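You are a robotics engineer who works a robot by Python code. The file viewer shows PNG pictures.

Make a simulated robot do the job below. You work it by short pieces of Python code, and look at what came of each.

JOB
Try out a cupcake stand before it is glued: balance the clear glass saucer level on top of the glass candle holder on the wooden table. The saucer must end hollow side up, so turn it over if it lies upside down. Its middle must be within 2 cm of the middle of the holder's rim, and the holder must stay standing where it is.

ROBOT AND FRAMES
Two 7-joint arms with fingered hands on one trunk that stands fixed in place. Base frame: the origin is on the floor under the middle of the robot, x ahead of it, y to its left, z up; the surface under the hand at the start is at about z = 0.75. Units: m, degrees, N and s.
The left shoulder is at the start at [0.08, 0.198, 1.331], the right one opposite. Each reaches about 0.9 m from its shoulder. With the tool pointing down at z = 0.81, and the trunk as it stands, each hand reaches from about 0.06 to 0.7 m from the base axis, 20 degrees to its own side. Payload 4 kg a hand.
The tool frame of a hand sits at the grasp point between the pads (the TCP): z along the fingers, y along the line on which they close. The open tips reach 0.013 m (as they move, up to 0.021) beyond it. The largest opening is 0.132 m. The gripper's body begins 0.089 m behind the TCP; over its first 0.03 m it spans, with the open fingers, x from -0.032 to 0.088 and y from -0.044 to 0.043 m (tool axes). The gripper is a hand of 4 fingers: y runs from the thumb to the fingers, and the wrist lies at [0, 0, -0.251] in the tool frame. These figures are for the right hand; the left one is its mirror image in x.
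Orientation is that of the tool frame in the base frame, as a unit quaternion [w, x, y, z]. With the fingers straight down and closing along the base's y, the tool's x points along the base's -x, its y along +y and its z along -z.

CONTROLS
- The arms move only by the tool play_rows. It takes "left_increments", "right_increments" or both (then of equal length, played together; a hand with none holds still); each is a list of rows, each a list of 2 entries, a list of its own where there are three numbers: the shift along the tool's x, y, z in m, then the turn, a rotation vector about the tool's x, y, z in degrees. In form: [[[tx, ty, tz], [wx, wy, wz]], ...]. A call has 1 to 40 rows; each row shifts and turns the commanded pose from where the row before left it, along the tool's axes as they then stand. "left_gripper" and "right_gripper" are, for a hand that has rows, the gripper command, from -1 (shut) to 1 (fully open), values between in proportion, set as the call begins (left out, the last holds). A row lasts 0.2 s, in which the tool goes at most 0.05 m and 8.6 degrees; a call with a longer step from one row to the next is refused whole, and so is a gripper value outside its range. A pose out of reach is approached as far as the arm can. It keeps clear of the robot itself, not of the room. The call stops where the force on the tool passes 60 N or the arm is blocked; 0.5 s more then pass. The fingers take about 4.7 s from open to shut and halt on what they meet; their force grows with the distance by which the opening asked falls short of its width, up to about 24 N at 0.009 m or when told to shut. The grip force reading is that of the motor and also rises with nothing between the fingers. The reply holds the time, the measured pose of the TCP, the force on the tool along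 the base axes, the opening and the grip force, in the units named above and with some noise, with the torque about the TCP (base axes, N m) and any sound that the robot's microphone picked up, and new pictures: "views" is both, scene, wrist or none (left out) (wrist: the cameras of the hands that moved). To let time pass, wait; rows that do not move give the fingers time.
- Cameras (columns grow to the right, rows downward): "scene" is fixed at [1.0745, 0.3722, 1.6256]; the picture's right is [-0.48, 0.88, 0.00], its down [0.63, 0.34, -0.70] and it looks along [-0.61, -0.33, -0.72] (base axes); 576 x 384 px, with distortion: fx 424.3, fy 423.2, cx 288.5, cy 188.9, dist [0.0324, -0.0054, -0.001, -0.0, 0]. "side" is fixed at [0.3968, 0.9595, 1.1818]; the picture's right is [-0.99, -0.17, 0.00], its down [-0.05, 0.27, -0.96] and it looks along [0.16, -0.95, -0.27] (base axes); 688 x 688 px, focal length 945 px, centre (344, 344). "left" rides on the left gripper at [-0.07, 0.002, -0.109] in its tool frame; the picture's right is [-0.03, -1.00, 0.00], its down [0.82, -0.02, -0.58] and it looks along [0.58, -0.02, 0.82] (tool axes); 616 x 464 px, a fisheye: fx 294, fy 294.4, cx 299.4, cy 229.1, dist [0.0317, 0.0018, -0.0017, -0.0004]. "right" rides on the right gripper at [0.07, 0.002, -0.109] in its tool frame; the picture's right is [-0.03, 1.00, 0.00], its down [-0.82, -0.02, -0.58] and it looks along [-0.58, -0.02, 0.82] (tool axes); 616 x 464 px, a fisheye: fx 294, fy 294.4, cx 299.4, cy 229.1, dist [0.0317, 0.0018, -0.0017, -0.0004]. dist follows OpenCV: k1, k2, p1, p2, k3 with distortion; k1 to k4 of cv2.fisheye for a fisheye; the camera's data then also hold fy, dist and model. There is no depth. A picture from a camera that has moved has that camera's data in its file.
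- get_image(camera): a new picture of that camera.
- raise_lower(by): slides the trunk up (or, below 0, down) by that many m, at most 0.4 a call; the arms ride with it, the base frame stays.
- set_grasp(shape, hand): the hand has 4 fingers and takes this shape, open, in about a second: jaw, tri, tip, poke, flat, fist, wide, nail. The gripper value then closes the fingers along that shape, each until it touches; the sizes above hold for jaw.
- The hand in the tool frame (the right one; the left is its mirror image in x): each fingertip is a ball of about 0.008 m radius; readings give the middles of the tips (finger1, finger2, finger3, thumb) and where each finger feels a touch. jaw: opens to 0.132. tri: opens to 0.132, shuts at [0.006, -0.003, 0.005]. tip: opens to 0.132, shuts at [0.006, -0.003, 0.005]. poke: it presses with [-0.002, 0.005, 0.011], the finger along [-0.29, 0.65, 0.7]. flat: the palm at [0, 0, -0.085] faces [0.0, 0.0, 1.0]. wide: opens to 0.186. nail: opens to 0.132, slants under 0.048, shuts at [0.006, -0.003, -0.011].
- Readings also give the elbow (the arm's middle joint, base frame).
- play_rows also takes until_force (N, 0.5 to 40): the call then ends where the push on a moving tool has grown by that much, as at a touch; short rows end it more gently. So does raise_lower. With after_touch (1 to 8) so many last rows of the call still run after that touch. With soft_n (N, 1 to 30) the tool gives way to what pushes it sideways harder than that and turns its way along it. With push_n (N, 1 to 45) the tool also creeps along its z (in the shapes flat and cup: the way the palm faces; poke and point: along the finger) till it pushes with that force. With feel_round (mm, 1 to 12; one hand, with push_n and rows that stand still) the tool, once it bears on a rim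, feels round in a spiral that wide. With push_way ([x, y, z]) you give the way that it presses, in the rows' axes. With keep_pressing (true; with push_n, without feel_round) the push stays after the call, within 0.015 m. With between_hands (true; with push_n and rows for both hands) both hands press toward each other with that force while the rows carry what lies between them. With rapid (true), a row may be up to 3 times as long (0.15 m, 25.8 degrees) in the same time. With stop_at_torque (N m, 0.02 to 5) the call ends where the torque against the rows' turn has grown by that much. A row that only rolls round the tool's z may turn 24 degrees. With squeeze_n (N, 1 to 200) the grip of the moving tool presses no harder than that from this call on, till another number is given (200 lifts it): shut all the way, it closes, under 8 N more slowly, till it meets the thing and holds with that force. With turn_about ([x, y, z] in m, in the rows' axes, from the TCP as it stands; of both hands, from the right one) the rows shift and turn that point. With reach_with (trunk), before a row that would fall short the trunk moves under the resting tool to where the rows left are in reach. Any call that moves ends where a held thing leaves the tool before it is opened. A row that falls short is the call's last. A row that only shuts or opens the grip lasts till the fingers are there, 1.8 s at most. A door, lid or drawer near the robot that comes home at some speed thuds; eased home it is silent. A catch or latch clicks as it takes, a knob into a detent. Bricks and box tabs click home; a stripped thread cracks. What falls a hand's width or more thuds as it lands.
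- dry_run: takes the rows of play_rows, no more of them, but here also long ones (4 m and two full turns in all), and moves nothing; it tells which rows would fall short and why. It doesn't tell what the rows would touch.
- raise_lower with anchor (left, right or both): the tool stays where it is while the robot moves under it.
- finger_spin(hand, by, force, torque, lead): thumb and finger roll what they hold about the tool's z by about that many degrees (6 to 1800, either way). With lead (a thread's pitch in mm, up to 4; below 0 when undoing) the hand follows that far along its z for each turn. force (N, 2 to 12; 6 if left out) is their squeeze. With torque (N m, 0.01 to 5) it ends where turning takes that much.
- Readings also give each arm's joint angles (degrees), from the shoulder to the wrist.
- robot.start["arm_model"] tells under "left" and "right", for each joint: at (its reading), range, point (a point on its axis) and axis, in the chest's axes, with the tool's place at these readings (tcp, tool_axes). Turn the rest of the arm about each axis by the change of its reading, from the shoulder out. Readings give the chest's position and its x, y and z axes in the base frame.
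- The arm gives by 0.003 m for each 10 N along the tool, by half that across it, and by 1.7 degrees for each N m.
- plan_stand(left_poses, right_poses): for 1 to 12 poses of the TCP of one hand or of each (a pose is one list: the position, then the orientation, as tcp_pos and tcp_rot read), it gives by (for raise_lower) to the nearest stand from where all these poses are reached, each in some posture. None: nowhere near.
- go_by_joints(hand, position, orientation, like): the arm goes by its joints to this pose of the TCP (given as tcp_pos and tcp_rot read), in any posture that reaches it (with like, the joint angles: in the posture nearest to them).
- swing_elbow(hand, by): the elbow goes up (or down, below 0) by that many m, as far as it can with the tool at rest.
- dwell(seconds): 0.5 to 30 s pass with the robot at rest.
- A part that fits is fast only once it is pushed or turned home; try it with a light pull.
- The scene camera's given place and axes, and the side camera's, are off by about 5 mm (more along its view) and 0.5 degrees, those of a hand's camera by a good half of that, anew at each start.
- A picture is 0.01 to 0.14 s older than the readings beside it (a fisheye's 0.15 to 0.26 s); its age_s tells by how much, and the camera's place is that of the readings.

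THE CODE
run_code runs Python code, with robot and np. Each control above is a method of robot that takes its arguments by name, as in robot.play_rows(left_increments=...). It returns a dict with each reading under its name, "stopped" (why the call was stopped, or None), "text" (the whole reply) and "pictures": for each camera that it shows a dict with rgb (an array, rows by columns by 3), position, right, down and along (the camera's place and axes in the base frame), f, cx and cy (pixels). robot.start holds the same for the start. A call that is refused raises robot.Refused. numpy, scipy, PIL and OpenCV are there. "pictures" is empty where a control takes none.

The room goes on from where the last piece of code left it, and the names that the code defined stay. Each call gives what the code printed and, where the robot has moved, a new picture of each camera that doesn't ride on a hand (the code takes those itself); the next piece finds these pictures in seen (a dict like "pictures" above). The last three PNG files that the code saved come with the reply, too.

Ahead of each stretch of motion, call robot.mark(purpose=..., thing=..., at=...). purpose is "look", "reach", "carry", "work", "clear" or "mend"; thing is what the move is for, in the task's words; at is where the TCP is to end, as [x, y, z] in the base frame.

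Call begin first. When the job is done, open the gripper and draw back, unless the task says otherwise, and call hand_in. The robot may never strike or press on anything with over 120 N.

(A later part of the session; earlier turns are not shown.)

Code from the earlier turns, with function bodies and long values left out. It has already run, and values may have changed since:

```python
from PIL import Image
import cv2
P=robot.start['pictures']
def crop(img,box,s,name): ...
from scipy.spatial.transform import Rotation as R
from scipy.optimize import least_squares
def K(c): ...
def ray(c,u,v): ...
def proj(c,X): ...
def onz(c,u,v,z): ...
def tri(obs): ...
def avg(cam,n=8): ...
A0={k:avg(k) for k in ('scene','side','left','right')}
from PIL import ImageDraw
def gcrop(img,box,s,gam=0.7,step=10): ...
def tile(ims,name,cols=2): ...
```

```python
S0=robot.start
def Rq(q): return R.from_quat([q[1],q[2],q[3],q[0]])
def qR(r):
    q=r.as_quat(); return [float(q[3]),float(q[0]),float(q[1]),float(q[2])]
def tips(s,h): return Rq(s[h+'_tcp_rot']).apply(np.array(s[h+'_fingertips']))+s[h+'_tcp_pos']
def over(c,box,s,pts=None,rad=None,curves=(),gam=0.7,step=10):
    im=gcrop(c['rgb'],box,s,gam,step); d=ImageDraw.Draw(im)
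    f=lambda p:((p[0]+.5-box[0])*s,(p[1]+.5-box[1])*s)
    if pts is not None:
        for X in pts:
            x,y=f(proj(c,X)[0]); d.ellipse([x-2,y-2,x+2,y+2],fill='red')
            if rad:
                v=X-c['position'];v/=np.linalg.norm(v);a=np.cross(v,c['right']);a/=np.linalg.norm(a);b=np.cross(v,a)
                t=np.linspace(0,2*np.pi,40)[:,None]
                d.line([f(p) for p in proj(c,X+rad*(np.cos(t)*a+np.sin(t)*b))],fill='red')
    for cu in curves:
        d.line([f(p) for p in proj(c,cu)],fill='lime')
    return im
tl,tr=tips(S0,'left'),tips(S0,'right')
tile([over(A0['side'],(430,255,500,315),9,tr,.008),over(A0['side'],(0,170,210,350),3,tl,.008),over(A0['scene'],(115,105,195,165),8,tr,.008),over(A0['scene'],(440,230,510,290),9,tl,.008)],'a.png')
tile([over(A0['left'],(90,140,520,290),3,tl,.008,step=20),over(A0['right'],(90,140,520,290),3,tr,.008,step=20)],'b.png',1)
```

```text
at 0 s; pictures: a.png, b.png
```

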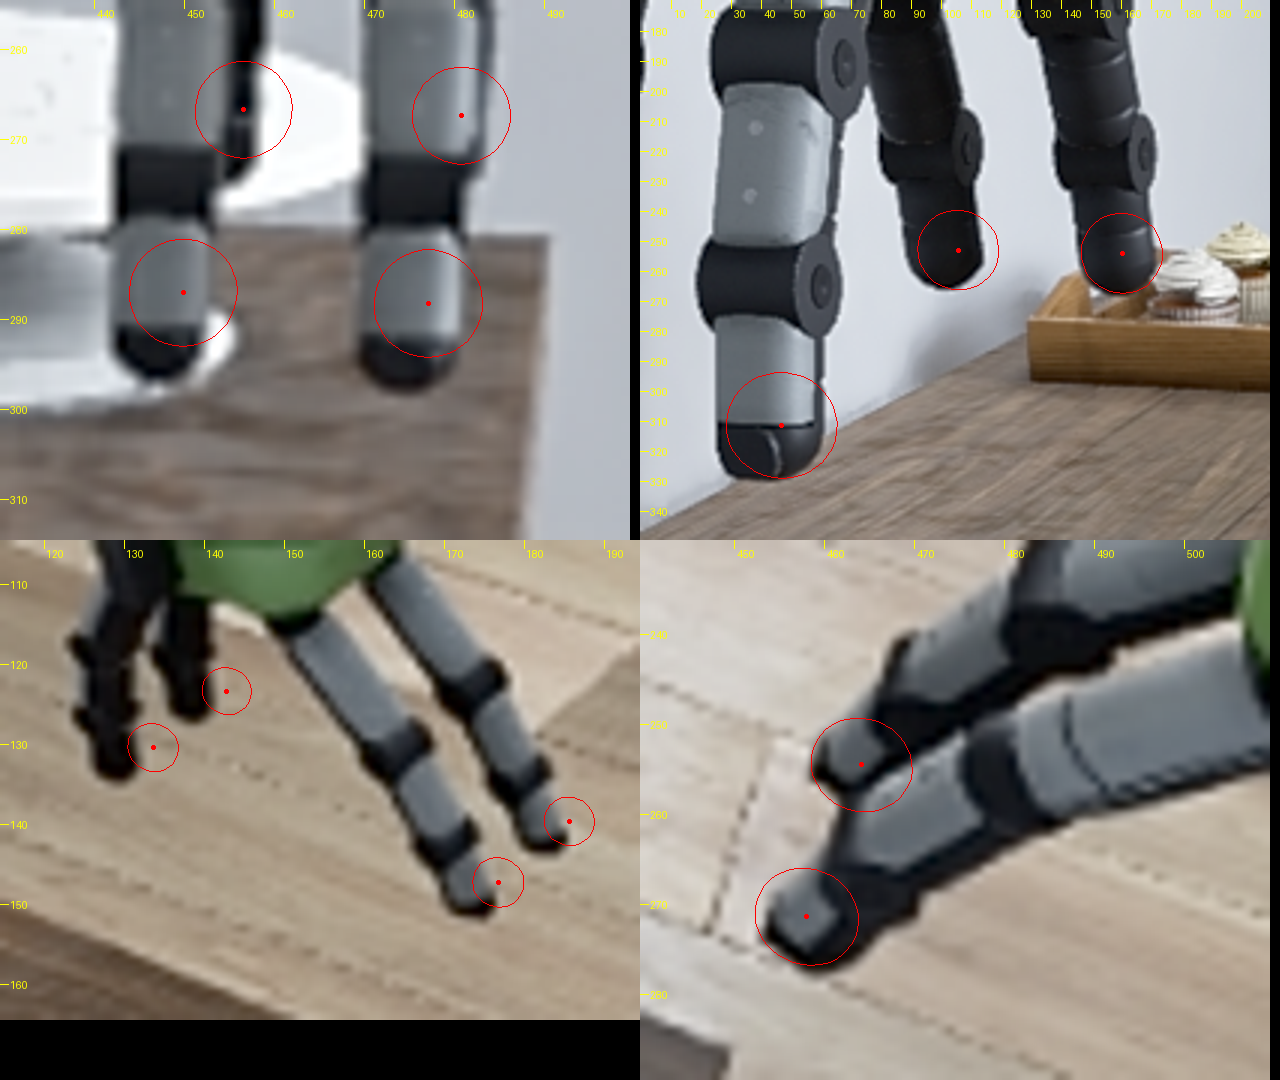

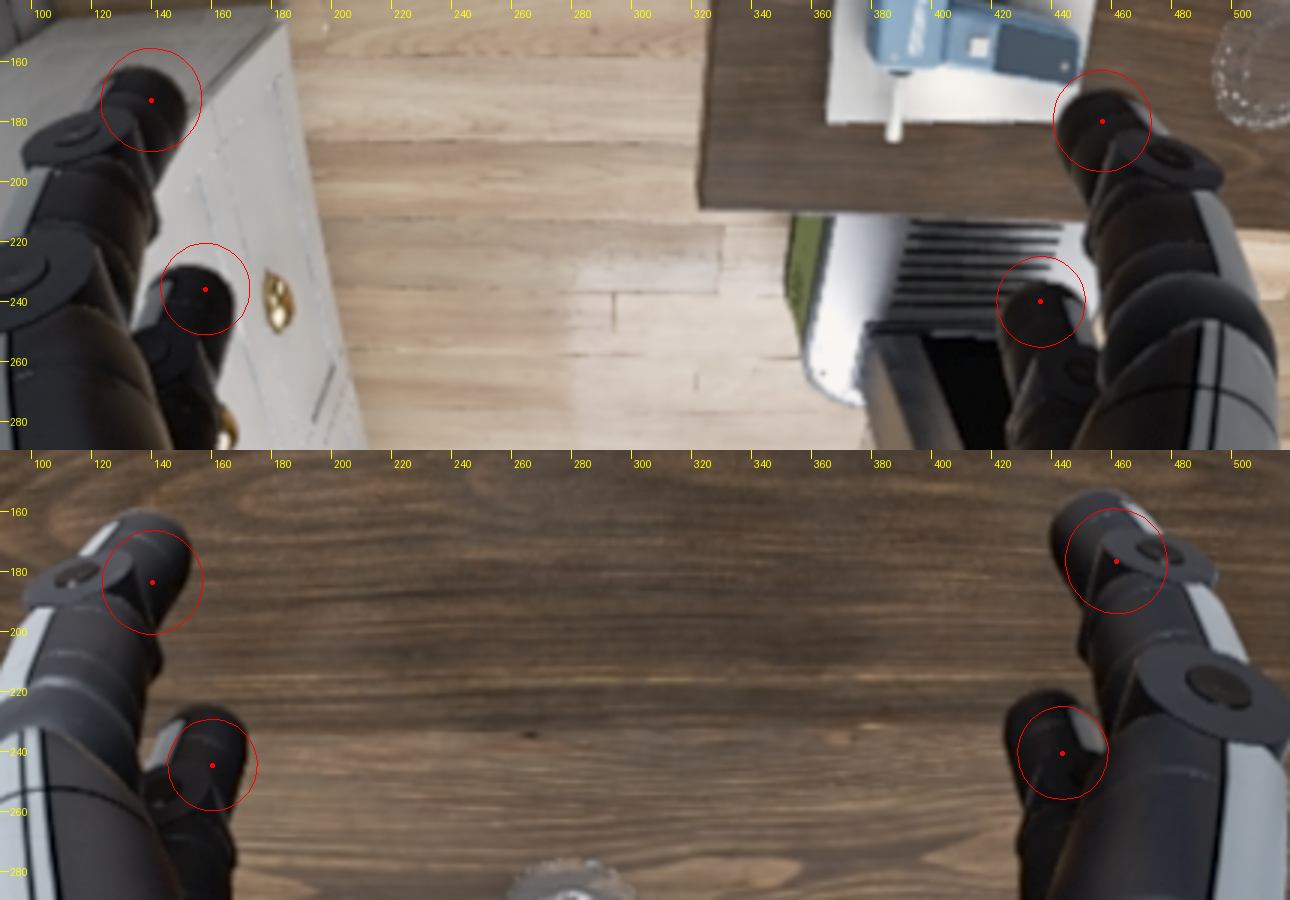

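```python
def adj(c,p):
    c=dict(c); M=np.stack([c['right'],c['down'],c['along']],1)
    c['position']=c['position']+M@p[:3]; M=M@R.from_rotvec(p[3:6]).as_matrix()
    c['right'],c['down'],c['along']=M.T
    return c
nomR=np.array([[.018,.074,.005],[-.018,.074,.005],[-.018,-.074,.005],[.018,-.074,.005]]);nomL=nomR*[-1,1,1]
rs=[robot.get_image(camera='side') for i in range(3)]
print(rs[0].keys())
tl=Rq([0,0,1,0]).apply(nomL)+S0['left_tcp_pos'];tr=Rq([0,0,1,0]).apply(nomR)+S0['right_tcp_pos']
known=[('side',tr[0],474.8,292.5,1),('side',tr[1],447.1,291.3,1),('side',tl[1],42.8,312.2,1.5),('side',tl[2],158.2,254.8,1.5),('side',tl[3],100.5,253.2,1.5),
('scene',tr[0],182.1,140.7,.7),('scene',tr[1],173,148.6,.7),('scene',tr[2],128.9,132,.7),('scene',tr[3],138.3,124.2,.7),('scene',tl[2],462.6,254.2,1.5),('scene',tl[3],458.2,272.3,1.5),
('left',tl[0],137.2,175.5,3),('left',tl[1],155.2,240.2,3),('left',tl[2],436.8,245.2,3),('left',tl[3],456.8,183.2,3),
('right',tr[0],454.5,166.8,3),('right',tr[1],437.2,231.8,3),('right',tr[2],159.5,236.5,3),('right',tr[3],138.8,173.8,3)]
def px(b,s,x,y,ox=0,oy=0): return (b[0]+(x-ox)/s-.5,b[1]+(y-oy)/s-.5)
bR=lambda x,y:px((516,160),7,x,y); bL=lambda x,y:px((480,110),7,x,y,700); bS=lambda x,y:px((220,205),7,x,y,0,700); bD=lambda x,y:px((275,420),5,x,y,700,700)
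cL=lambda x,y:px((310,40),4,x,y); cS=lambda x,y:px((290,204),4,x,y,720); cD=lambda x,y:px((70,400),2,x,y,0,720)
aR=lambda x,y:px((245,270),8,x,y); aS=lambda x,y:px((65,190),8,x,y,560); aD=lambda x,y:px((275,320),8,x,y,1120)
feat={'tubetip':{'right':bR(127,520),'left':bL(1297,300),'scene':bS(118,1047),'side':bD(967,907)},
'tubering':{'right':bR(131,370),'left':bL(1287,423),'scene':bS(130,951),'side':bD(1133,895)},
'tubec1':{'right':bR(158,116),'left':bL(1243,557),'scene':bS(177,862),'side':bD(1341,907)},
'tileA':{'left':cL(245,61),'scene':cS(1136,685),'side':cD(33,1276)},
'tileB':{'left':cL(622,99),'scene':cS(851,565),'side':cD(154,1073)},
'tileC':{'scene':cS(969,268),'side':cD(601,1098)},
'tileD':{'left':cL(222,564),'scene':cS(1217,361)},
'tcorner':{'left':cL(52,680),'scene':cS(1361,330)},
'dot':{'left':cL(319,356),'scene':cS(1146,464),'side':cD(317,1188)},
'screw':{'left':cL(539,489),'scene':cS(995,320),'side':cD(488,1064)},
'nozzle':{'left':cL(346,173),'scene':cS(1091,582),'side':cD(155,1196)},
'btn':{'left':cL(425,462),'scene':cS(1083,367),'side':cD(440,1118)},
}
circ={'srim':{'right':[bR(*p) for p in[(610,153),(678,240),(440,548),(369,470),(430,300),(520,195),(655,335),(390,527),(660,180)]],
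 'left':[bL(*p) for p in[(980,167),(1092,290),(910,514),(800,380),(850,240),(1040,440),(1060,205),(825,480)]],
 'scene':[bS(*p) for p in[(331,1130),(622,1130),(480,1252),(485,1003),(370,1210),(580,1220),(370,1045),(590,1050)]],
 'side':[bD(*p) for p in[(767,1185),(1263,1185),(1015,1303),(850,1272),(1180,1274),(790,1232),(1240,1232)]]},
'sfoot':{'side':[bD(*p) for p in[(850,1135),(1182,1135),(1015,1063),(1015,1208),(900,1187),(1130,1187),(930,1073)]],
 'right':[bR(*p) for p in[(446,450),(540,280),(600,238),(480,350)]]},
'hrim':{'right':[aR(*p) for p in[(124,430),(420,430),(270,522),(160,492),(385,492)]],'scene':[aS(*p) for p in[(720,215),(810,152),(879,190),(750,170),(855,156)]],'side':[aD(*p) for p in[(1279,138),(1522,138),(1400,104)]]},
'hbase':{'right':[aR(*p) for p in[(112,165),(457,165),(283,46),(165,80),(405,82)]],'scene':[aS(*p) for p in[(953,300),(840,390),(920,358),(775,360)]],'side':[aD(*p) for p in[(1246,412),(1553,412),(1400,472),(1300,458),(1500,456)]]}}
cams=['scene','side','left','right'];fn=list(feat)
def circle(x,y,z,r,n=120):
    t=np.linspace(0,2*np.pi,n); return np.stack([x+r*np.cos(t),y+r*np.sin(t),z+0*t],1)
def cdist(c,cu,pts):
    q=proj(c,cu);o=[]
    for p in pts:
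        a=q[:-1];b=q[1:];d=b-a;t=np.clip(((p-a)*d).sum(1)/(d*d).sum(1),0,1);e=p-(a+t[:,None]*d);n=np.linalg.norm(e,axis=1);i=n.argmin()
        o.append(n[i]*np.sign(d[i,0]*e[i,1]-d[i,1]*e[i,0]))
    return np.array(o)
def unpack(x):
    C={k:adj(A0[k],x[6*i:6*i+6]) for i,k in enumerate(cams)}
    F=x[24:24+3*len(fn)].reshape(-1,3);g=x[24+3*len(fn):]
    G={'srim':(g[0],g[1],g[2],g[3]),'sfoot':(g[0],g[1],g[4],g[5]),'hrim':(g[6],g[7],g[8],g[9]),'hbase':(g[6],g[7],g[10],g[11])}
    return C,F,G
def res(x):
    C,F,G=unpack(x);r=[]
    for i,k in enumerate(cams):
        s=1 if i<2 else .6
        r+=list(x[6*i:6*i+3]/(np.array([.004,.004,.008])*s))+list(x[6*i+3:6*i+6]/(np.radians(.45)*s))
    for k,X,u,v,s in known: r+=list((proj(C[k],X)[0]-[u,v])/s)
    for n,X in zip(fn,F):
        for k,p in feat[n].items(): r+=list((proj(C[k],X)[0]-p)/.6)
    for n in circ:
        for k,pts in circ[n].items(): r+=list(cdist(C[k],circle(*G[n]),np.array(pts))/.7)
    z=[F[fn.index(n),2] for n in('tileA','tileB','tileC','tileD')]
    r+=list((z-np.mean(z))/.0005)
    r+=[(G['srim'][2]-G['hbase'][2])/.0015,(G['srim'][2]-.001-F[fn.index('tcorner'),2])/.0015]
    return np.array(r)
x0=np.r_[np.zeros(24),np.ravel([tri([(A0[k],*p) for k,p in feat[n].items()])[0] for n in fn]),[.555,.09,.75,.05,.762,.033,.68,-.38,.805,.022,.75,.028]]
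sol=least_squares(res,x0,x_scale=.01,loss='soft_l1')
C,F,G=unpack(sol.x);CP={k:sol.x[6*i:6*i+6] for i,k in enumerate(cams)}
print(np.std(res(sol.x)));print(CP);print(dict(zip(fn,F)));print({k:np.array(v) for k,v in G.items()})
cs=[circle(*v) for v in G.values()]
tile([over(C['side'],(280,480,400,550),7,curves=cs),over(C['side'],(275,320,345,390),7,curves=cs),over(C['right'],(546,175,616,245),7,curves=cs),over(C['right'],(245,270,315,340),7,curves=cs)],'a.png')
```

```text
dict_keys(['stopped', 'text', 'taken', 'pictures'])
0.587698701293439
{'scene': array([-0.0008, -0.0011,  0.0075,  0.0012,  0.0068,  0.0065]), 'side': array([ 0.0015,  0.0004, -0.0025,  0.0035,  0.0018, -0.0045]), 'left': array([ 0.0002, -0.0016,  0.001 ,  0.0031,  0.0047, -0.0019]), 'right': array([ 0.0026,  0.004 , -0.0024,  0.0002,  0.0017, -0.0054])}
{'tubetip': array([ 0.585 , -0.0362,  0.7583]), 'tubering': array([ 0.5482, -0.054 ,  0.7575]), 'tubec1': array([ 0.5005, -0.0655,  0.7525]), 'tileA': array([0.6833, 0.3975, 0.7568]), 'tileB': array([0.6942, 0.2479, 0.7566]), 'tileC': array([0.4954, 0.234 , 0.7567]), 'tileD': array([0.4844, 0.3827, 0.7566]), 'tcorner': array([0.4216, 0.4494, 0.7505]), 'dot': array([0.5833, 0.3658, 0.7853]), 'screw': array([0.5393, 0.264 , 0.7852]), 'nozzle': array([0.6494, 0.3608, 0.771 ]), 'btn': array([0.5474, 0.3181, 0.7904])}
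{'srim': array([0.55  , 0.0892, 0.7515, 0.0512]), 'sfoot': array([0.55  , 0.0892, 0.7623, 0.0343]), 'hrim': array([ 0.6797, -0.3922,  0.8076,  0.0231]), 'hbase': array([ 0.6797, -0.3922,  0.751 ,  0.0298])}
at 0 s; pictures: a.png
```

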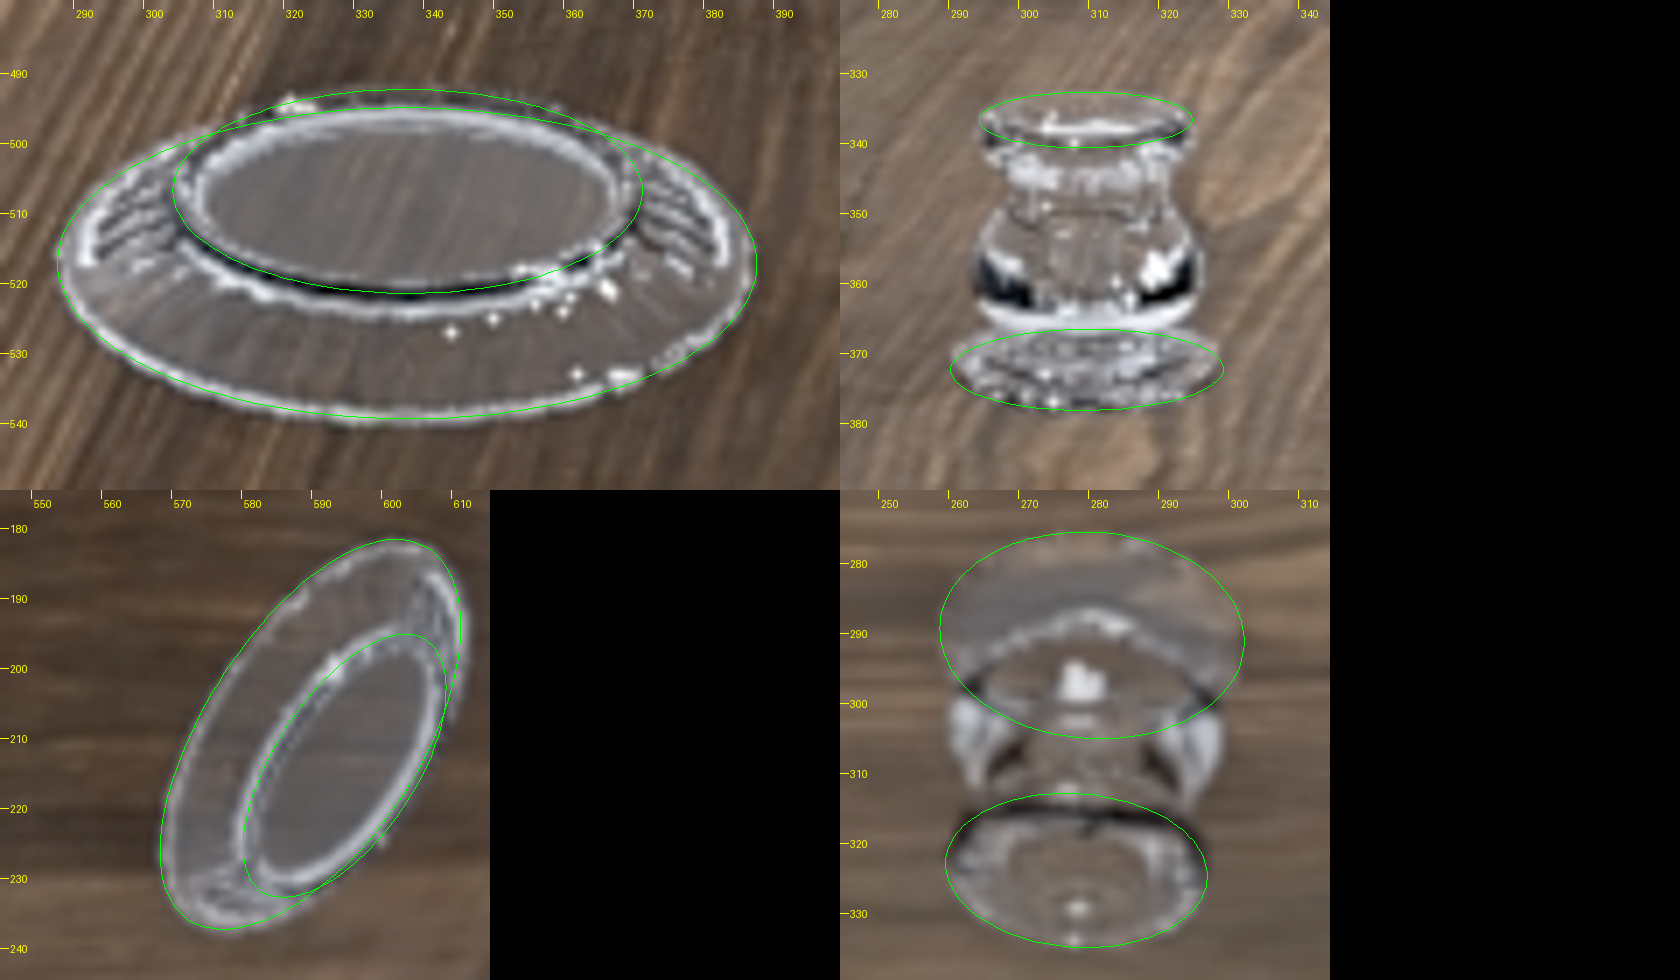

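```python
tile([gcrop(A0['side']['rgb'],(430,460,520,560),7),gcrop(A0['right']['rgb'],(460,60,616,160),5),gcrop(A0['scene']['rgb'],(180,150,340,260),5),gcrop(A0['left']['rgb'],(470,180,616,280),5)],'a.png')
# table edge from brightness steps
def edgepts(c,guess,n=6):
    g=c['rgb'].astype(np.float32).mean(2);out=[]
    for y in guess:
        xs=np.linspace(-.03,.03,121)+.4216+(y-.45)*.07
        q=proj(c,np.stack([xs,xs*0+y,xs*0+.75],1)).astype(np.float32)
        if q.min()<2 or q[:,0].max()>g.shape[1]-2 or q[:,1].max()>g.shape[0]-2: continue
        v=cv2.remap(g,q[None,:,0],q[None,:,1],cv2.INTER_LINEAR)[0]
        d=v[:-8]-v[8:];i=d.argmax();out.append((round(y,2),round(xs[i+4],4),round(float(d[i]))))
    return out
for k in cams: print(k,[tuple(map(float,e)) for e in edgepts(C[k],np.arange(-.5,.41,.1))])
```

```text
scene [(-0.5, 0.3371, 11.0), (-0.4, 0.3901, 17.0), (-0.3, 0.3411, 12.0), (-0.2, 0.4026, 39.0), (-0.1, 0.3886, 11.0), (-0.0, 0.4181, 35.0), (0.1, 0.4156, 32.0), (0.2, 0.4011, 34.0), (0.3, 0.4236, 100.0), (0.4, 0.4221, 131.0)]
side [(-0.5, 0.3406, 1.0), (-0.4, 0.3646, 1.0), (-0.3, 0.3736, 1.0), (-0.2, 0.3681, 1.0), (-0.1, 0.4036, 15.0), (-0.0, 0.4181, 59.0), (0.1, 0.4186, 77.0), (0.2, 0.4186, 90.0), (0.3, 0.4191, 102.0)]
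left [(-0.4, 0.3646, 9.0), (-0.3, 0.3811, 5.0), (-0.2, 0.3601, 13.0), (-0.1, 0.3901, 12.0), (-0.0, 0.4131, 29.0), (0.1, 0.3851, 15.0), (0.2, 0.4211, 91.0), (0.3, 0.4036, 20.0), (0.4, 0.4216, 55.0)]
right [(-0.5, 0.3361, 28.0), (-0.2, 0.3741, 26.0), (-0.1, 0.4111, 59.0), (-0.0, 0.4181, 34.0)]
at 0 s; pictures: a.png
```

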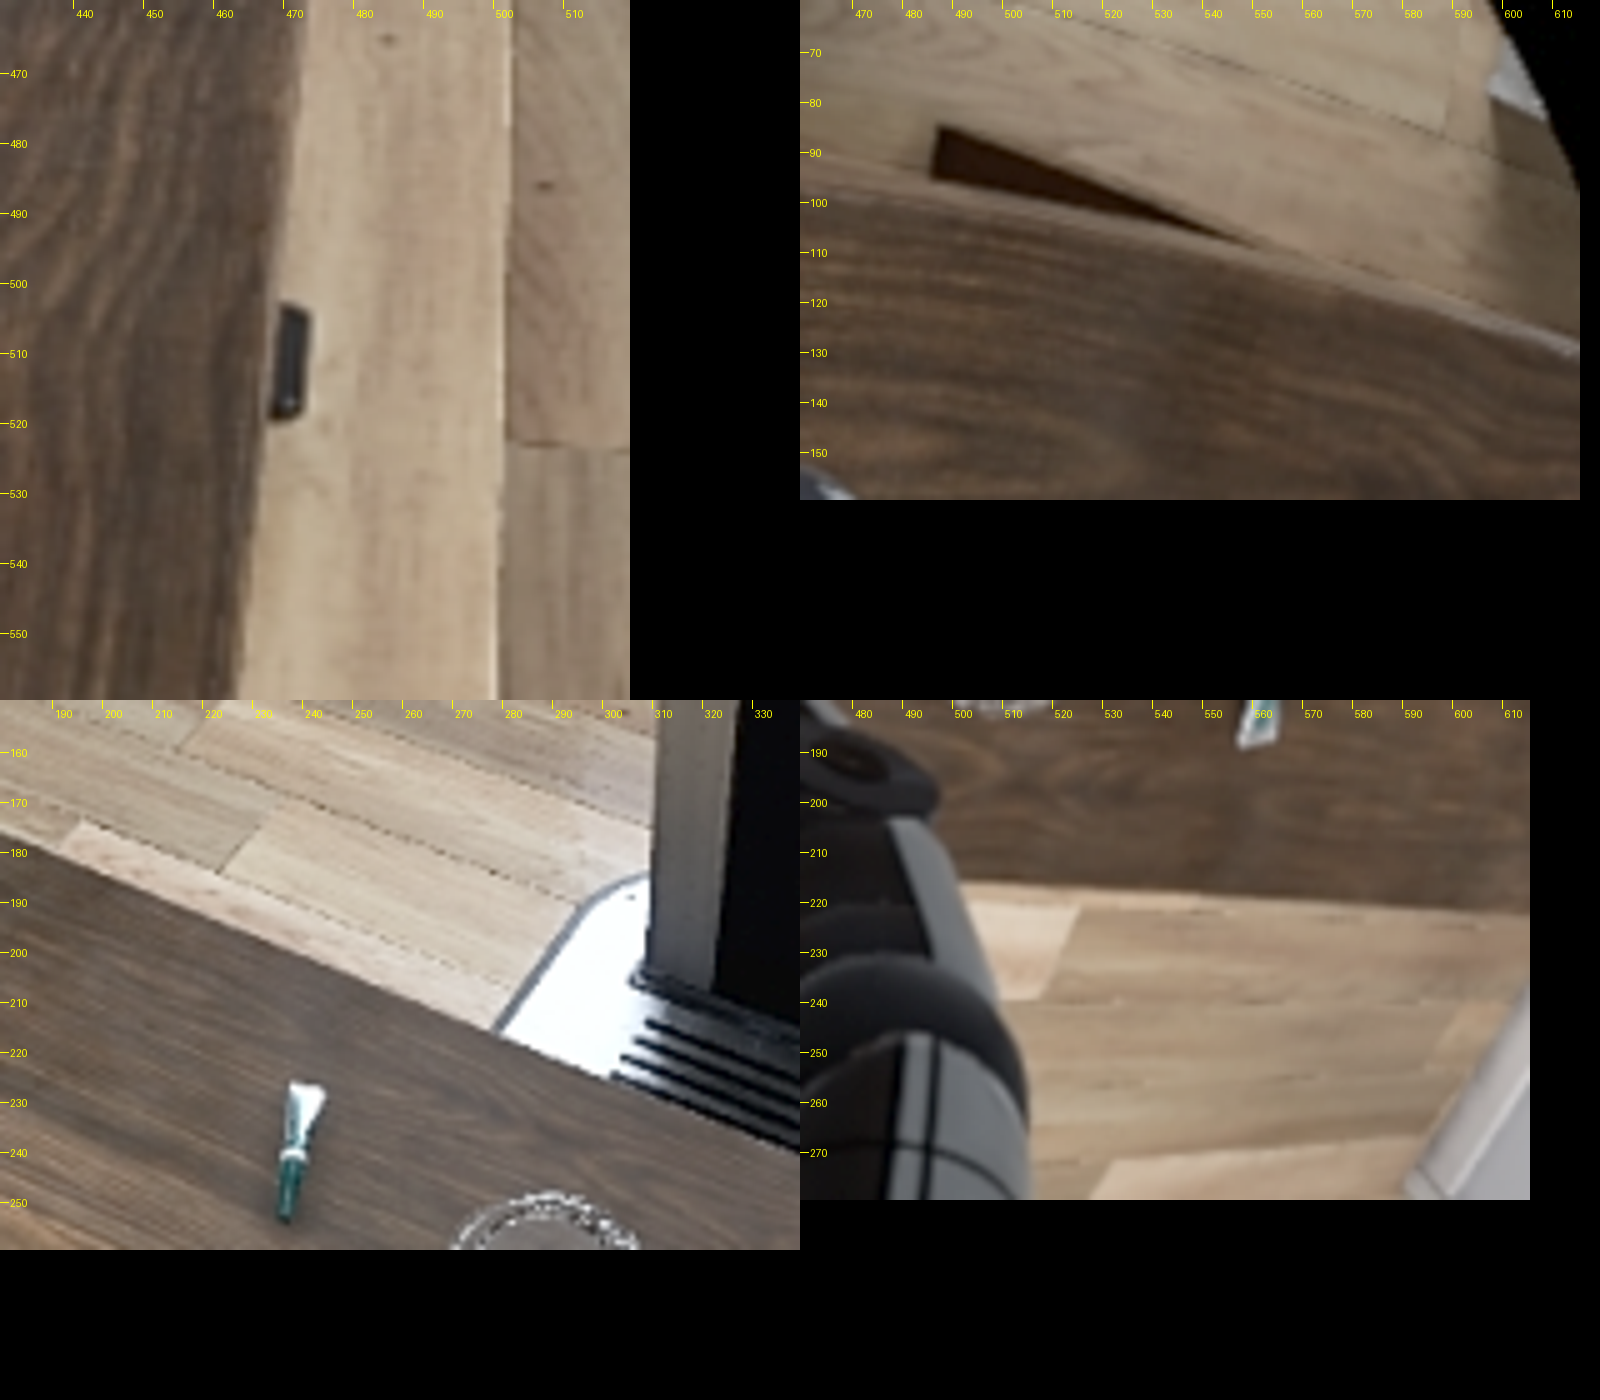

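```python
def edgepts(c,guess):
    g=c['rgb'].astype(np.float32).mean(2);out=[]
    for y in guess:
        xs=np.linspace(-.015,.015,61)+.42
        q=proj(c,np.stack([xs,xs*0+y,xs*0+.75],1)).astype(np.float32)
        if q.min()<2 or q[:,0].max()>g.shape[1]-2 or q[:,1].max()>g.shape[0]-2: continue
        v=cv2.remap(g,q[None,:,0],q[None,:,1],cv2.INTER_LINEAR)[0]
        d=v[:-8]-v[8:];i=d.argmax();out.append((round(y,2),round(xs[i+4],4)))
    return out
for k in cams: print(k,[tuple(map(float,e)) for e in edgepts(C[k],np.arange(-.5,.41,.1))])
print('black',tri([(C['side'],471,511),(C['right'],40,112)]))
print('col',tri([(C['scene'],307,206),(C['left'],455,247)]),tri([(C['scene'],368,230),(C['left'],377,248)]))
print(onz(C['scene'],307,206,.25),onz(C['scene'],368,230,.25),onz(C['scene'],307,206,.3),onz(C['scene'],368,230,.3))
AM=S0['arm_model']
def fk(h,q,chest=np.array([0.0032,0,1.3312]),all=False):
    m=AM[h];Rm=np.eye(3);t=np.zeros(3);pts=[];axs=[]
    for i in range(7):
        p=np.array(m['point'][i]);a=np.array(m['axis'][i]);a=a/np.linalg.norm(a)
        pts.append(Rm@p+t);axs.append(Rm@a)
        Ri=cv2.Rodrigues(a*np.radians(q[i]-m['at'][i]))[0]
        t=t+Rm@(p-Ri@p);Rm=Rm@Ri
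    CA=np.array(S0['chest axes']).T
    pos=CA@(Rm@np.array(m['tcp'])+t)+chest;Rt=CA@Rm@np.array(m['tool_axes']).T
    if all: return pos,Rt,np.array(pts)@CA.T+chest,np.array(axs)@CA.T
    return pos,Rt
print(fk('right',AM['right']['at']),fk('left',AM['left']['at']))
def ik(h,p,Rt,q0,dz=0,it=60,mid=0.05,marg=2):
    q=np.array(q0,float);rg=np.array(AM[h]['range']);ch=np.array([.0032,0,1.3312+dz]);c=rg.mean(1);w=(rg[:,1]-rg[:,0])/2
    for i in range(it):
        pos,Rm,pts,axs=fk(h,q,ch,True)
        e=np.r_[p-pos,.3*cv2.Rodrigues(Rt@Rm.T)[0].ravel()]
        J=np.vstack([np.cross(axs,pos-pts).T,.3*axs.T])
        g=-mid*((q-c)/w)**3 if i<it-8 else np.zeros(7)
        free=np.ones(7,bool)
        for _ in range(3):
            Jf=J*free;Ji=Jf.T@np.linalg.inv(Jf@Jf.T+1e-5*np.eye(6))
            d=Ji@e+(np.eye(7)-Ji@Jf)@(g*free)
            d=np.degrees(d);d*=min(1,20/max(abs(d).max(),1e-9))
            bad=((q<=rg[:,0]+marg+1e-6)&(d<0))|((q>=rg[:,1]-marg-1e-6)&(d>0))
            if not (bad&free).any():break
            free&=~bad
        q=np.clip(q+d,rg[:,0]+marg,rg[:,1]-marg)
    pos,Rm=fk(h,q,ch)
    return q,np.linalg.norm(np.r_[p-pos,.3*cv2.Rodrigues(Rt@Rm.T)[0].ravel()])
def ori(az,el,roll):
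    # tool z at azimuth az, elevation el; roll 0: tool y up
    a,e=np.radians([az,el]);z=np.array([np.cos(a)*np.cos(e),np.sin(a)*np.cos(e),np.sin(e)]);x=np.array([-np.sin(a),np.cos(a),0]);y=np.cross(z,x)
    return np.stack([x,y,z],1)@R.from_euler('z',roll,degrees=True).as_matrix()
rng=np.random.default_rng(0)
def sols(h,p,Rt,dz,n=12):
    rg=np.array(AM[h]['range']);o=[]
    for i in range(n):
        q,e=ik(h,p,Rt,rng.uniform(rg[:,0],rg[:,1])*.8,dz,mid=.3)
        if e<.001 and not any(abs(q-x)[[0,4,5,6]].max()<25 for x in o): o.append(q.round())
    return o
import time;t0=time.time()
for h,y,az in(('right',0.05,20),('right',-.05,15),('right',-.2,0),('left',.09,-15),('left',.15,-10)):
  for dz in(-.15,-.25):
    for roll in(0,180):
        p=np.array([.435-.045*np.cos(np.radians(az)),y-.045*np.sin(np.radians(az)),.753])
        print(h,y,az,dz,roll,[list(map(int,s)) for s in sols(h,p,ori(az,20,roll),dz)])
print(time.time()-t0)
```

```text
scene [(-0.5, 0.4235), (-0.4, 0.423), (-0.3, 0.423), (-0.2, 0.4225), (-0.1, 0.4225), (-0.0, 0.4225), (0.1, 0.4155), (0.2, 0.4155), (0.3, 0.4235), (0.4, 0.422)]
side [(-0.5, 0.421), (-0.4, 0.421), (-0.3, 0.421), (-0.2, 0.4205), (-0.1, 0.4195), (-0.0, 0.42), (0.1, 0.4185), (0.2, 0.4185), (0.3, 0.419)]
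left [(-0.3, 0.424), (-0.2, 0.4235), (-0.1, 0.4225), (-0.0, 0.423), (0.1, 0.4105), (0.2, 0.4215), (0.3, 0.4145), (0.4, 0.4215)]
right [(-0.5, 0.4175), (-0.4, 0.415), (-0.3, 0.4215), (-0.2, 0.4235), (-0.1, 0.412), (-0.0, 0.4195)]
black (array([ 0.4548, -1.4428,  0.0438]), [array([-1.6699, -0.3392]), array([-0.2133, -1.0884])])
col (array([ 0.116 , -0.063 ,  0.4637]), [array([ 0.1016, -0.3279]), array([-0.0096, -0.361 ])]) (array([-0.0972,  0.1306,  0.2041]), [array([ 0.1153, -0.4179]), array([-0.0257, -0.4175])])
[-0.0581 -0.1422  0.25  ] [-0.057   0.1387  0.25  ] [-0.017  -0.1236  0.3   ] [-0.016  0.147  0.3  ]
(array([ 0.4464, -0.3648,  0.9157]), array([[-1.    ,  0.0001,  0.0019],
       [ 0.0001,  1.    ,  0.    ],
       [-0.0019, -0.    , -1.    ]])) (array([0.6159, 0.4973, 1.0878]), array([[-1.   ,  0.   ,  0.002],
       [-0.   ,  1.   ,  0.   ],
       [-0.002,  0.   , -1.   ]]))
right 0.05 20 -0.15 0 [[-59, -22, 9, 73, 21, 74, -58]]
right 0.05 20 -0.15 180 [[-59, -22, 8, 73, -118, -74, -17], [-59, -21, 7, 74, 21, 74, 122]]
right 0.05 20 -0.25 0 [[-59, -28, 3, 103, -114, -58, 142], [-59, -30, 7, 100, 35, 58, -69]]
right 0.05 20 -0.25 180 [[-59, -29, 6, 101, 35, 58, 111], [-59, -29, 7, 100, -114, -58, -38]]
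right -0.05 15 -0.15 0 [[-42, -29, 5, 81, 10, 70, -45]]
right -0.05 15 -0.15 180 [[-42, -29, 4, 81, 10, 70, 135], [-42, -30, 5, 81, -131, -70, -6]]
right -0.05 15 -0.25 0 [[-42, -38, 4, 107, 23, 53, -52], [-42, -37, 1, 109, -129, -53, 156]]
right -0.05 15 -0.25 180 [[-42, -38, 3, 108, 23, 53, 128], [-42, -38, 3, 108, -129, -53, -24]]
right -0.2 0 -0.15 0 [[1, -34, 3, 84, -20, 67, -17]]
right -0.2 0 -0.15 180 [[1, -35, 5, 83, -20, 67, 163], [1, -44, 25, 69, -162, -70, 21]]
right -0.2 0 -0.25 0 [[1, -43, 2, 111, -14, 47, -11]]
right -0.2 0 -0.25 180 [[1, -44, 3, 110, -14, 47, 169]]
left 0.09 -15 -0.15 0 [[-22, -32, 4, 83, -10, 66, -25], [-22, -44, 30, 64, -153, -70, -167]]
left 0.09 -15 -0.15 180 [[-22, -32, 5, 82, -10, 66, 155]]
left 0.09 -15 -0.25 0 [[-22, -41, 3, 109, -2, 46, -22]]
left 0.09 -15 -0.25 180 [[-22, -41, 3, 109, -2, 46, 158], [-22, -41, 3, 109, -158, -46, 2]]
left 0.15 -10 -0.15 0 [[2, -33, 3, 84, -31, 68, -7]]
left 0.15 -10 -0.15 180 [[2, -46, 30, 65, -33, 72, 170]]
left 0.15 -10 -0.25 0 [[2, -42, 2, 110, -29, 49, 4]]
left 0.15 -10 -0.25 180 []
3.2064015865325928
at 0 s; pictures: none, as the robot has not moved
```

```python
from scipy.spatial.transform import Slerp
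DOWN=np.array([[-1,0,0],[0,1,0],[0,0,-1.]]).T
def pose7(p,M): return [float(v) for v in p]+qR(R.from_matrix(M))
SC=np.array([.550,.0892]);HC=np.array([.6797,-.3922]);EL=22
for az in (0,8):
  for dz in (-.08,-.1,-.12):
    Mg=ori(az,EL,0);pg=np.array([.392,.089-.04*np.sin(np.radians(az)),.754])
    print(az,dz,'grasp',sols('right',pg,Mg,dz),'pre',sols('right',pg-.05*Mg[:,2],Mg,dz))
for dz in (-.08,-.1,-.12):
    print(dz,'left',sols('left',np.array([.55,.089,.82]),DOWN,dz),sols('left',np.array([.432,.089,.78]),DOWN,dz),sols('left',np.array([.44,.10,.83]),DOWN,dz))
    for az in(0,-15):
      for roll in (0,180):
        Mp=ori(az,-EL,roll);print('  place',az,roll,sols('right',np.r_[HC,.80]-.043*Mp[:,2],Mp,dz))
Mg=ori(0,EL,0);pg=np.array([.392,.089,.754]);Mp=ori(-10,-EL,180)
print(robot.plan_stand(right_poses=[pose7(pg,Mg),pose7(pg-.05*Mg[:,2],Mg),pose7(np.r_[HC,.80]-.043*Mp[:,2],Mp)])['text'])
print(robot.plan_stand(left_poses=[pose7([.55,.089,.78],DOWN),pose7([.432,.089,.78],DOWN)])['text'])
```

```text
0 -0.08 grasp [] pre []
0 -0.1 grasp [array([-75.,  20.,  -6.,  25.,  23., 121., -79.]), array([ -75.,   21.,    1.,   12.,  -72., -124., -170.])] pre []
0 -0.12 grasp [array([ -75.,   11.,   -4.,   43.,  -79., -114.,  170.]), array([-75.,   8.,   3.,  38.,  26., 114., -85.])] pre [array([-83.,  14.,  -2.,  30.,  25., 128., -88.]), array([  97.,  -39.,   -5.,   32., -157.,  143.,  -68.])]
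8 -0.08 grasp [array([-72.,  24., -12.,  19.,  17., 119., -68.])] pre []
8 -0.1 grasp [array([-72.,   5.,   2.,  37.,  22., 108., -74.])] pre [array([-82.,  10.,  -2.,  30.,  22., 121., -78.]), array([ -82.,    8.,    9.,   18.,  -73., -124., -170.])]
8 -0.12 grasp [array([ -72.,    1.,    1.,   50.,  -91., -102.,  167.]), array([-72.,  -2.,   8.,  45.,  24., 103., -77.])] pre [array([-82.,   0.,   5.,  41.,  25., 115., -82.]), array([ -82.,   -3.,   32.,    5.,  -73., -124., -170.])]
-0.08 left [array([ -13.,    3.,   61.,   38.,  134.,  128., -123.]), array([ -13.,    2.,   69.,   27.,   42., -122.,  145.])] [array([ -17.,  -25.,   65.,   64.,  133.,  130., -120.]), array([ -17.,  -31.,   78.,   51.,   42., -123.,  149.])] [array([ -15.,  -32.,   86.,   51.,   48., -132.,  153.]), array([ -15.,  -27.,   76.,   60.,  127.,  139., -128.])]
  place 0 0 [array([ 31.,  -9.,  34.,  65.,  63., -43., -47.]), array([  31.,  -20.,   67.,   32., -123.,   36.,   96.])]
  place 0 180 [array([ 31., -18.,  59.,  42.,  71., -38., 121.]), array([  31.,  -19.,   60.,   41., -128.,   38.,  -79.])]
  place -15 0 [array([ 20., -15.,  37.,  67.,  19., -26.,  -7.]), array([ 20., -27.,  91.,   5., -90.,   5.,  86.])]
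  place -15 180 [array([ 20., -28.,  85.,  14.,  56.,  -7., 126.]), array([ 20., -27.,  91.,   4.,  93.,  -5.,  88.]), array([  20.,  -28.,   87.,   11., -118.,    6.,  -67.])]
-0.1 left [array([ -13.,    3.,   64.,   36.,  132.,  131., -125.]), array([ -13.,    2.,   72.,   26.,   44., -125.,  147.])] [array([ -17.,  -27.,   70.,   63.,  130.,  134., -123.]), array([ -17.,  -32.,   81.,   52.,   45., -127.,  152.])] [array([ -15.,  -28.,   81.,   58.,  124.,  143., -131.]), array([ -15.,  -32.,   89.,   50.,   51., -136.,  156.])]
  place 0 0 [array([ 31., -10.,  34.,  69.,  60., -46., -41.]), array([  31.,  -23.,   70.,   34., -128.,   38.,  101.])]
  place 0 180 [array([  31.,  -16.,   50.,   55., -138.,   42.,  -70.])]
  place -15 0 [array([ 20.,  -6.,  18.,  86.,  18., -34.,  -1.]), array([  20.,  -30.,   93.,    9., -129.,    7.,  124.])]
  place -15 180 [array([  20.,  -31.,   92.,   11., -135.,    7.,  -51.]), array([ 20., -31.,  82.,  26.,  29., -12., 155.])]
-0.12 left [array([ -13.,    3.,   68.,   35.,  130.,  134., -127.]), array([ -13.,    2.,   75.,   25.,   46., -128.,  149.])] [array([ -17.,  -28.,   74.,   62.,  128.,  138., -125.]), array([ -17.,  -33.,   84.,   52.,   47., -130.,  154.])] [array([ -15.,  -33.,   93.,   49.,   54., -140.,  159.]), array([ -15.,  -29.,   85.,   56.,  121.,  146., -134.])]
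  place 0 0 [array([  31.,  -24.,   71.,   38., -134.,   40.,  106.]), array([ 31.,  -2.,  17.,  85.,  56., -51., -32.])]
  place 0 180 [array([  31.,  -23.,   66.,   44., -136.,   41.,  -72.]), array([ 31., -22.,  65.,  45.,  64., -42., 131.])]
  place -15 0 [array([ 20., -12.,  31.,  80.,  18., -36.,  -0.]), array([  20.,  -33.,   93.,   17., -153.,   11.,  146.])]
  place -15 180 [array([ 20., -30.,  74.,  42.,  21., -21., 169.])]
by: -0.3
by: -0.1
at 0 s; pictures: scene, side
```

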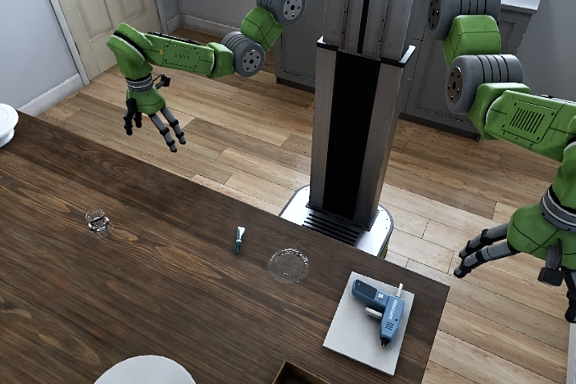

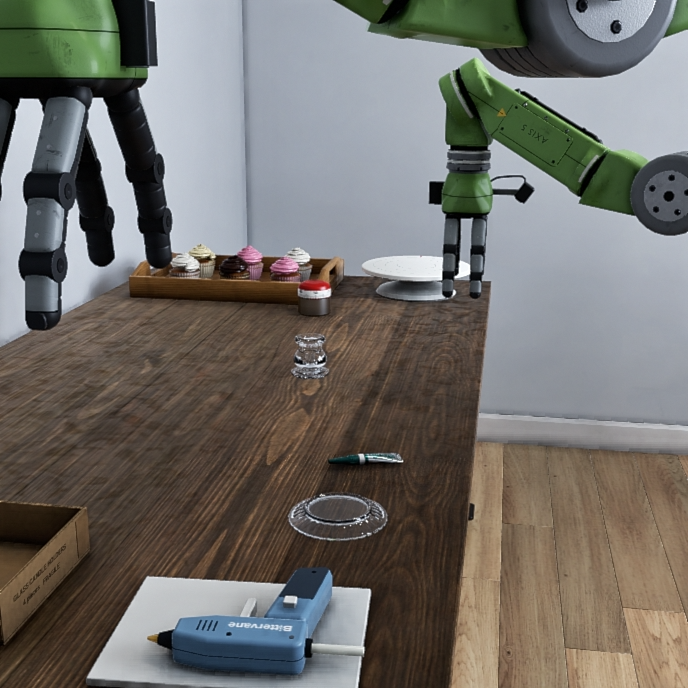

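```python
for y in (.089,.04,0,-.04):
  for az in (0,10):
    Mg=ori(az,EL,0);pg=np.array([.432-.04*np.cos(np.radians(az)),y-.04*np.sin(np.radians(az)),.754])
    print(y,az,robot.plan_stand(right_poses=[pose7(pg,Mg)])['text'],robot.plan_stand(right_poses=[pose7(pg-.04*Mg[:,2],Mg)])['text'],[sols('right',pg-.04*Mg[:,2],Mg,dz) for dz in(-.15,)])
  print('left',robot.plan_stand(left_poses=[pose7([.432,y,.78],DOWN)])['text'],sols('left',np.array([.432,y,.78]),DOWN,-.15),sols('left',np.array([.432,y,.83]),DOWN,-.15))
print(robot.plan_stand(right_poses=[pose7(np.r_[HC,.80]-.043*Mp[:,2],Mp)])['text'])
```

```text
0.089 0 by: -0.3 by: -0.3 [[array([-82.,   1.,   8.,  45.,  27., 119., -94.]), array([ -82.,    4.,    1.,   50.,  -73., -118.,  165.]), array([  98.,  -50.,   -5.,   54., -158.,  146.,  -60.])]]
0.089 10 by: -0.3 by: -0.3 [[array([-79., -10.,  11.,  55.,  27., 104., -83.]), array([ 101.,  -52.,   -3.,   64.,  137., -154., -106.]), array([ -79.,   -7.,    3.,   60.,  -88., -104.,  162.])]]
left by: 0.0 [array([ -17.,  -30.,   81.,   60.,  123.,  143., -130.]), array([ -17.,  -34.,   90.,   51.,   51., -136.,  158.])] [array([ -17.,  -32.,   93.,   53.,   63., -151.,  170.]), array([ -17.,  -32.,   93.,   53.,  117.,  152., -136.])]
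0.04 0 by: -0.3 by: -0.3 [[array([ 100.,  -51.,   -5.,   64.,  144., -149., -110.]), array([-80.,  -9.,  11.,  54.,  28., 116., -93.]), array([ -80.,   -6.,    3.,   60.,  -75., -116.,  163.]), array([ 100.,  -51.,   -5.,   64., -158.,  149.,  -52.])]]
0.04 10 by: -0.2 by: -0.2 [[array([ -76.,  -15.,    3.,   67.,  -90., -101.,  162.]), array([-76., -18.,  10.,  63.,  26., 102., -80.])]]
left by: 0.0 [array([ -24.,  -29.,   90.,   45.,   50., -134.,  164.]), array([ -24.,  -24.,   78.,   57.,  123.,  143., -123.])] [array([ -24.,  -26.,   90.,   50.,  117.,  151., -129.])]
0 0 by: -0.2 by: -0.3 [[array([-78., -16.,  10.,  61.,  28., 114., -91.]), array([ 102.,  -50.,   -5.,   70., -159.,  152.,  -47.]), array([ -78.,  -13.,    3.,   66.,  -77., -114.,  163.])]]
0 10 by: -0.2 by: -0.2 [[array([-72., -20.,   2.,  72., -94., -99., 164.]), array([-72., -23.,   8.,  69.,  25.,  99., -76.])]]
left by: 0.0 [array([ -29.,  -20.,   77.,   52.,  125.,  141., -116.]), array([ -29.,  -10.,   56.,   71.,   71., -160., -170.]), array([ -29.,  -24.,   89.,   40.,   48., -132.,  167.])] [array([ -29.,  -21.,   88.,   46.,  118.,  150., -123.])]
-0.04 0 by: -0.2 by: -0.2 [[array([ -75.,  -18.,    2.,   71.,  -80., -111.,  164.]), array([-75., -21.,   8.,  67.,  27., 112., -88.]), array([ -75.,  -34.,   65.,    4.,  -71., -125., -170.])]]
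-0.04 10 by: -0.2 by: -0.2 [[array([ -66.,  -25.,    1.,   76., -100.,  -95.,  167.]), array([-66., -27.,   6.,  73.,  22.,  95., -70.])]]
left by: 0.0 [array([ -34.,   -6.,   55.,   66.,   67., -156., -169.]), array([ -34.,  -18.,   88.,   32.,   46., -129.,  170.]), array([ -34.,  -14.,   74.,   48.,  126.,  140., -110.])] [array([ -34.,  -14.,   84.,   42.,  120.,  148., -117.]), array([ -34.,  -10.,   73.,   54.,   72., -161., -164.])]
by: -0.1
at 0 s; pictures: scene, side
```

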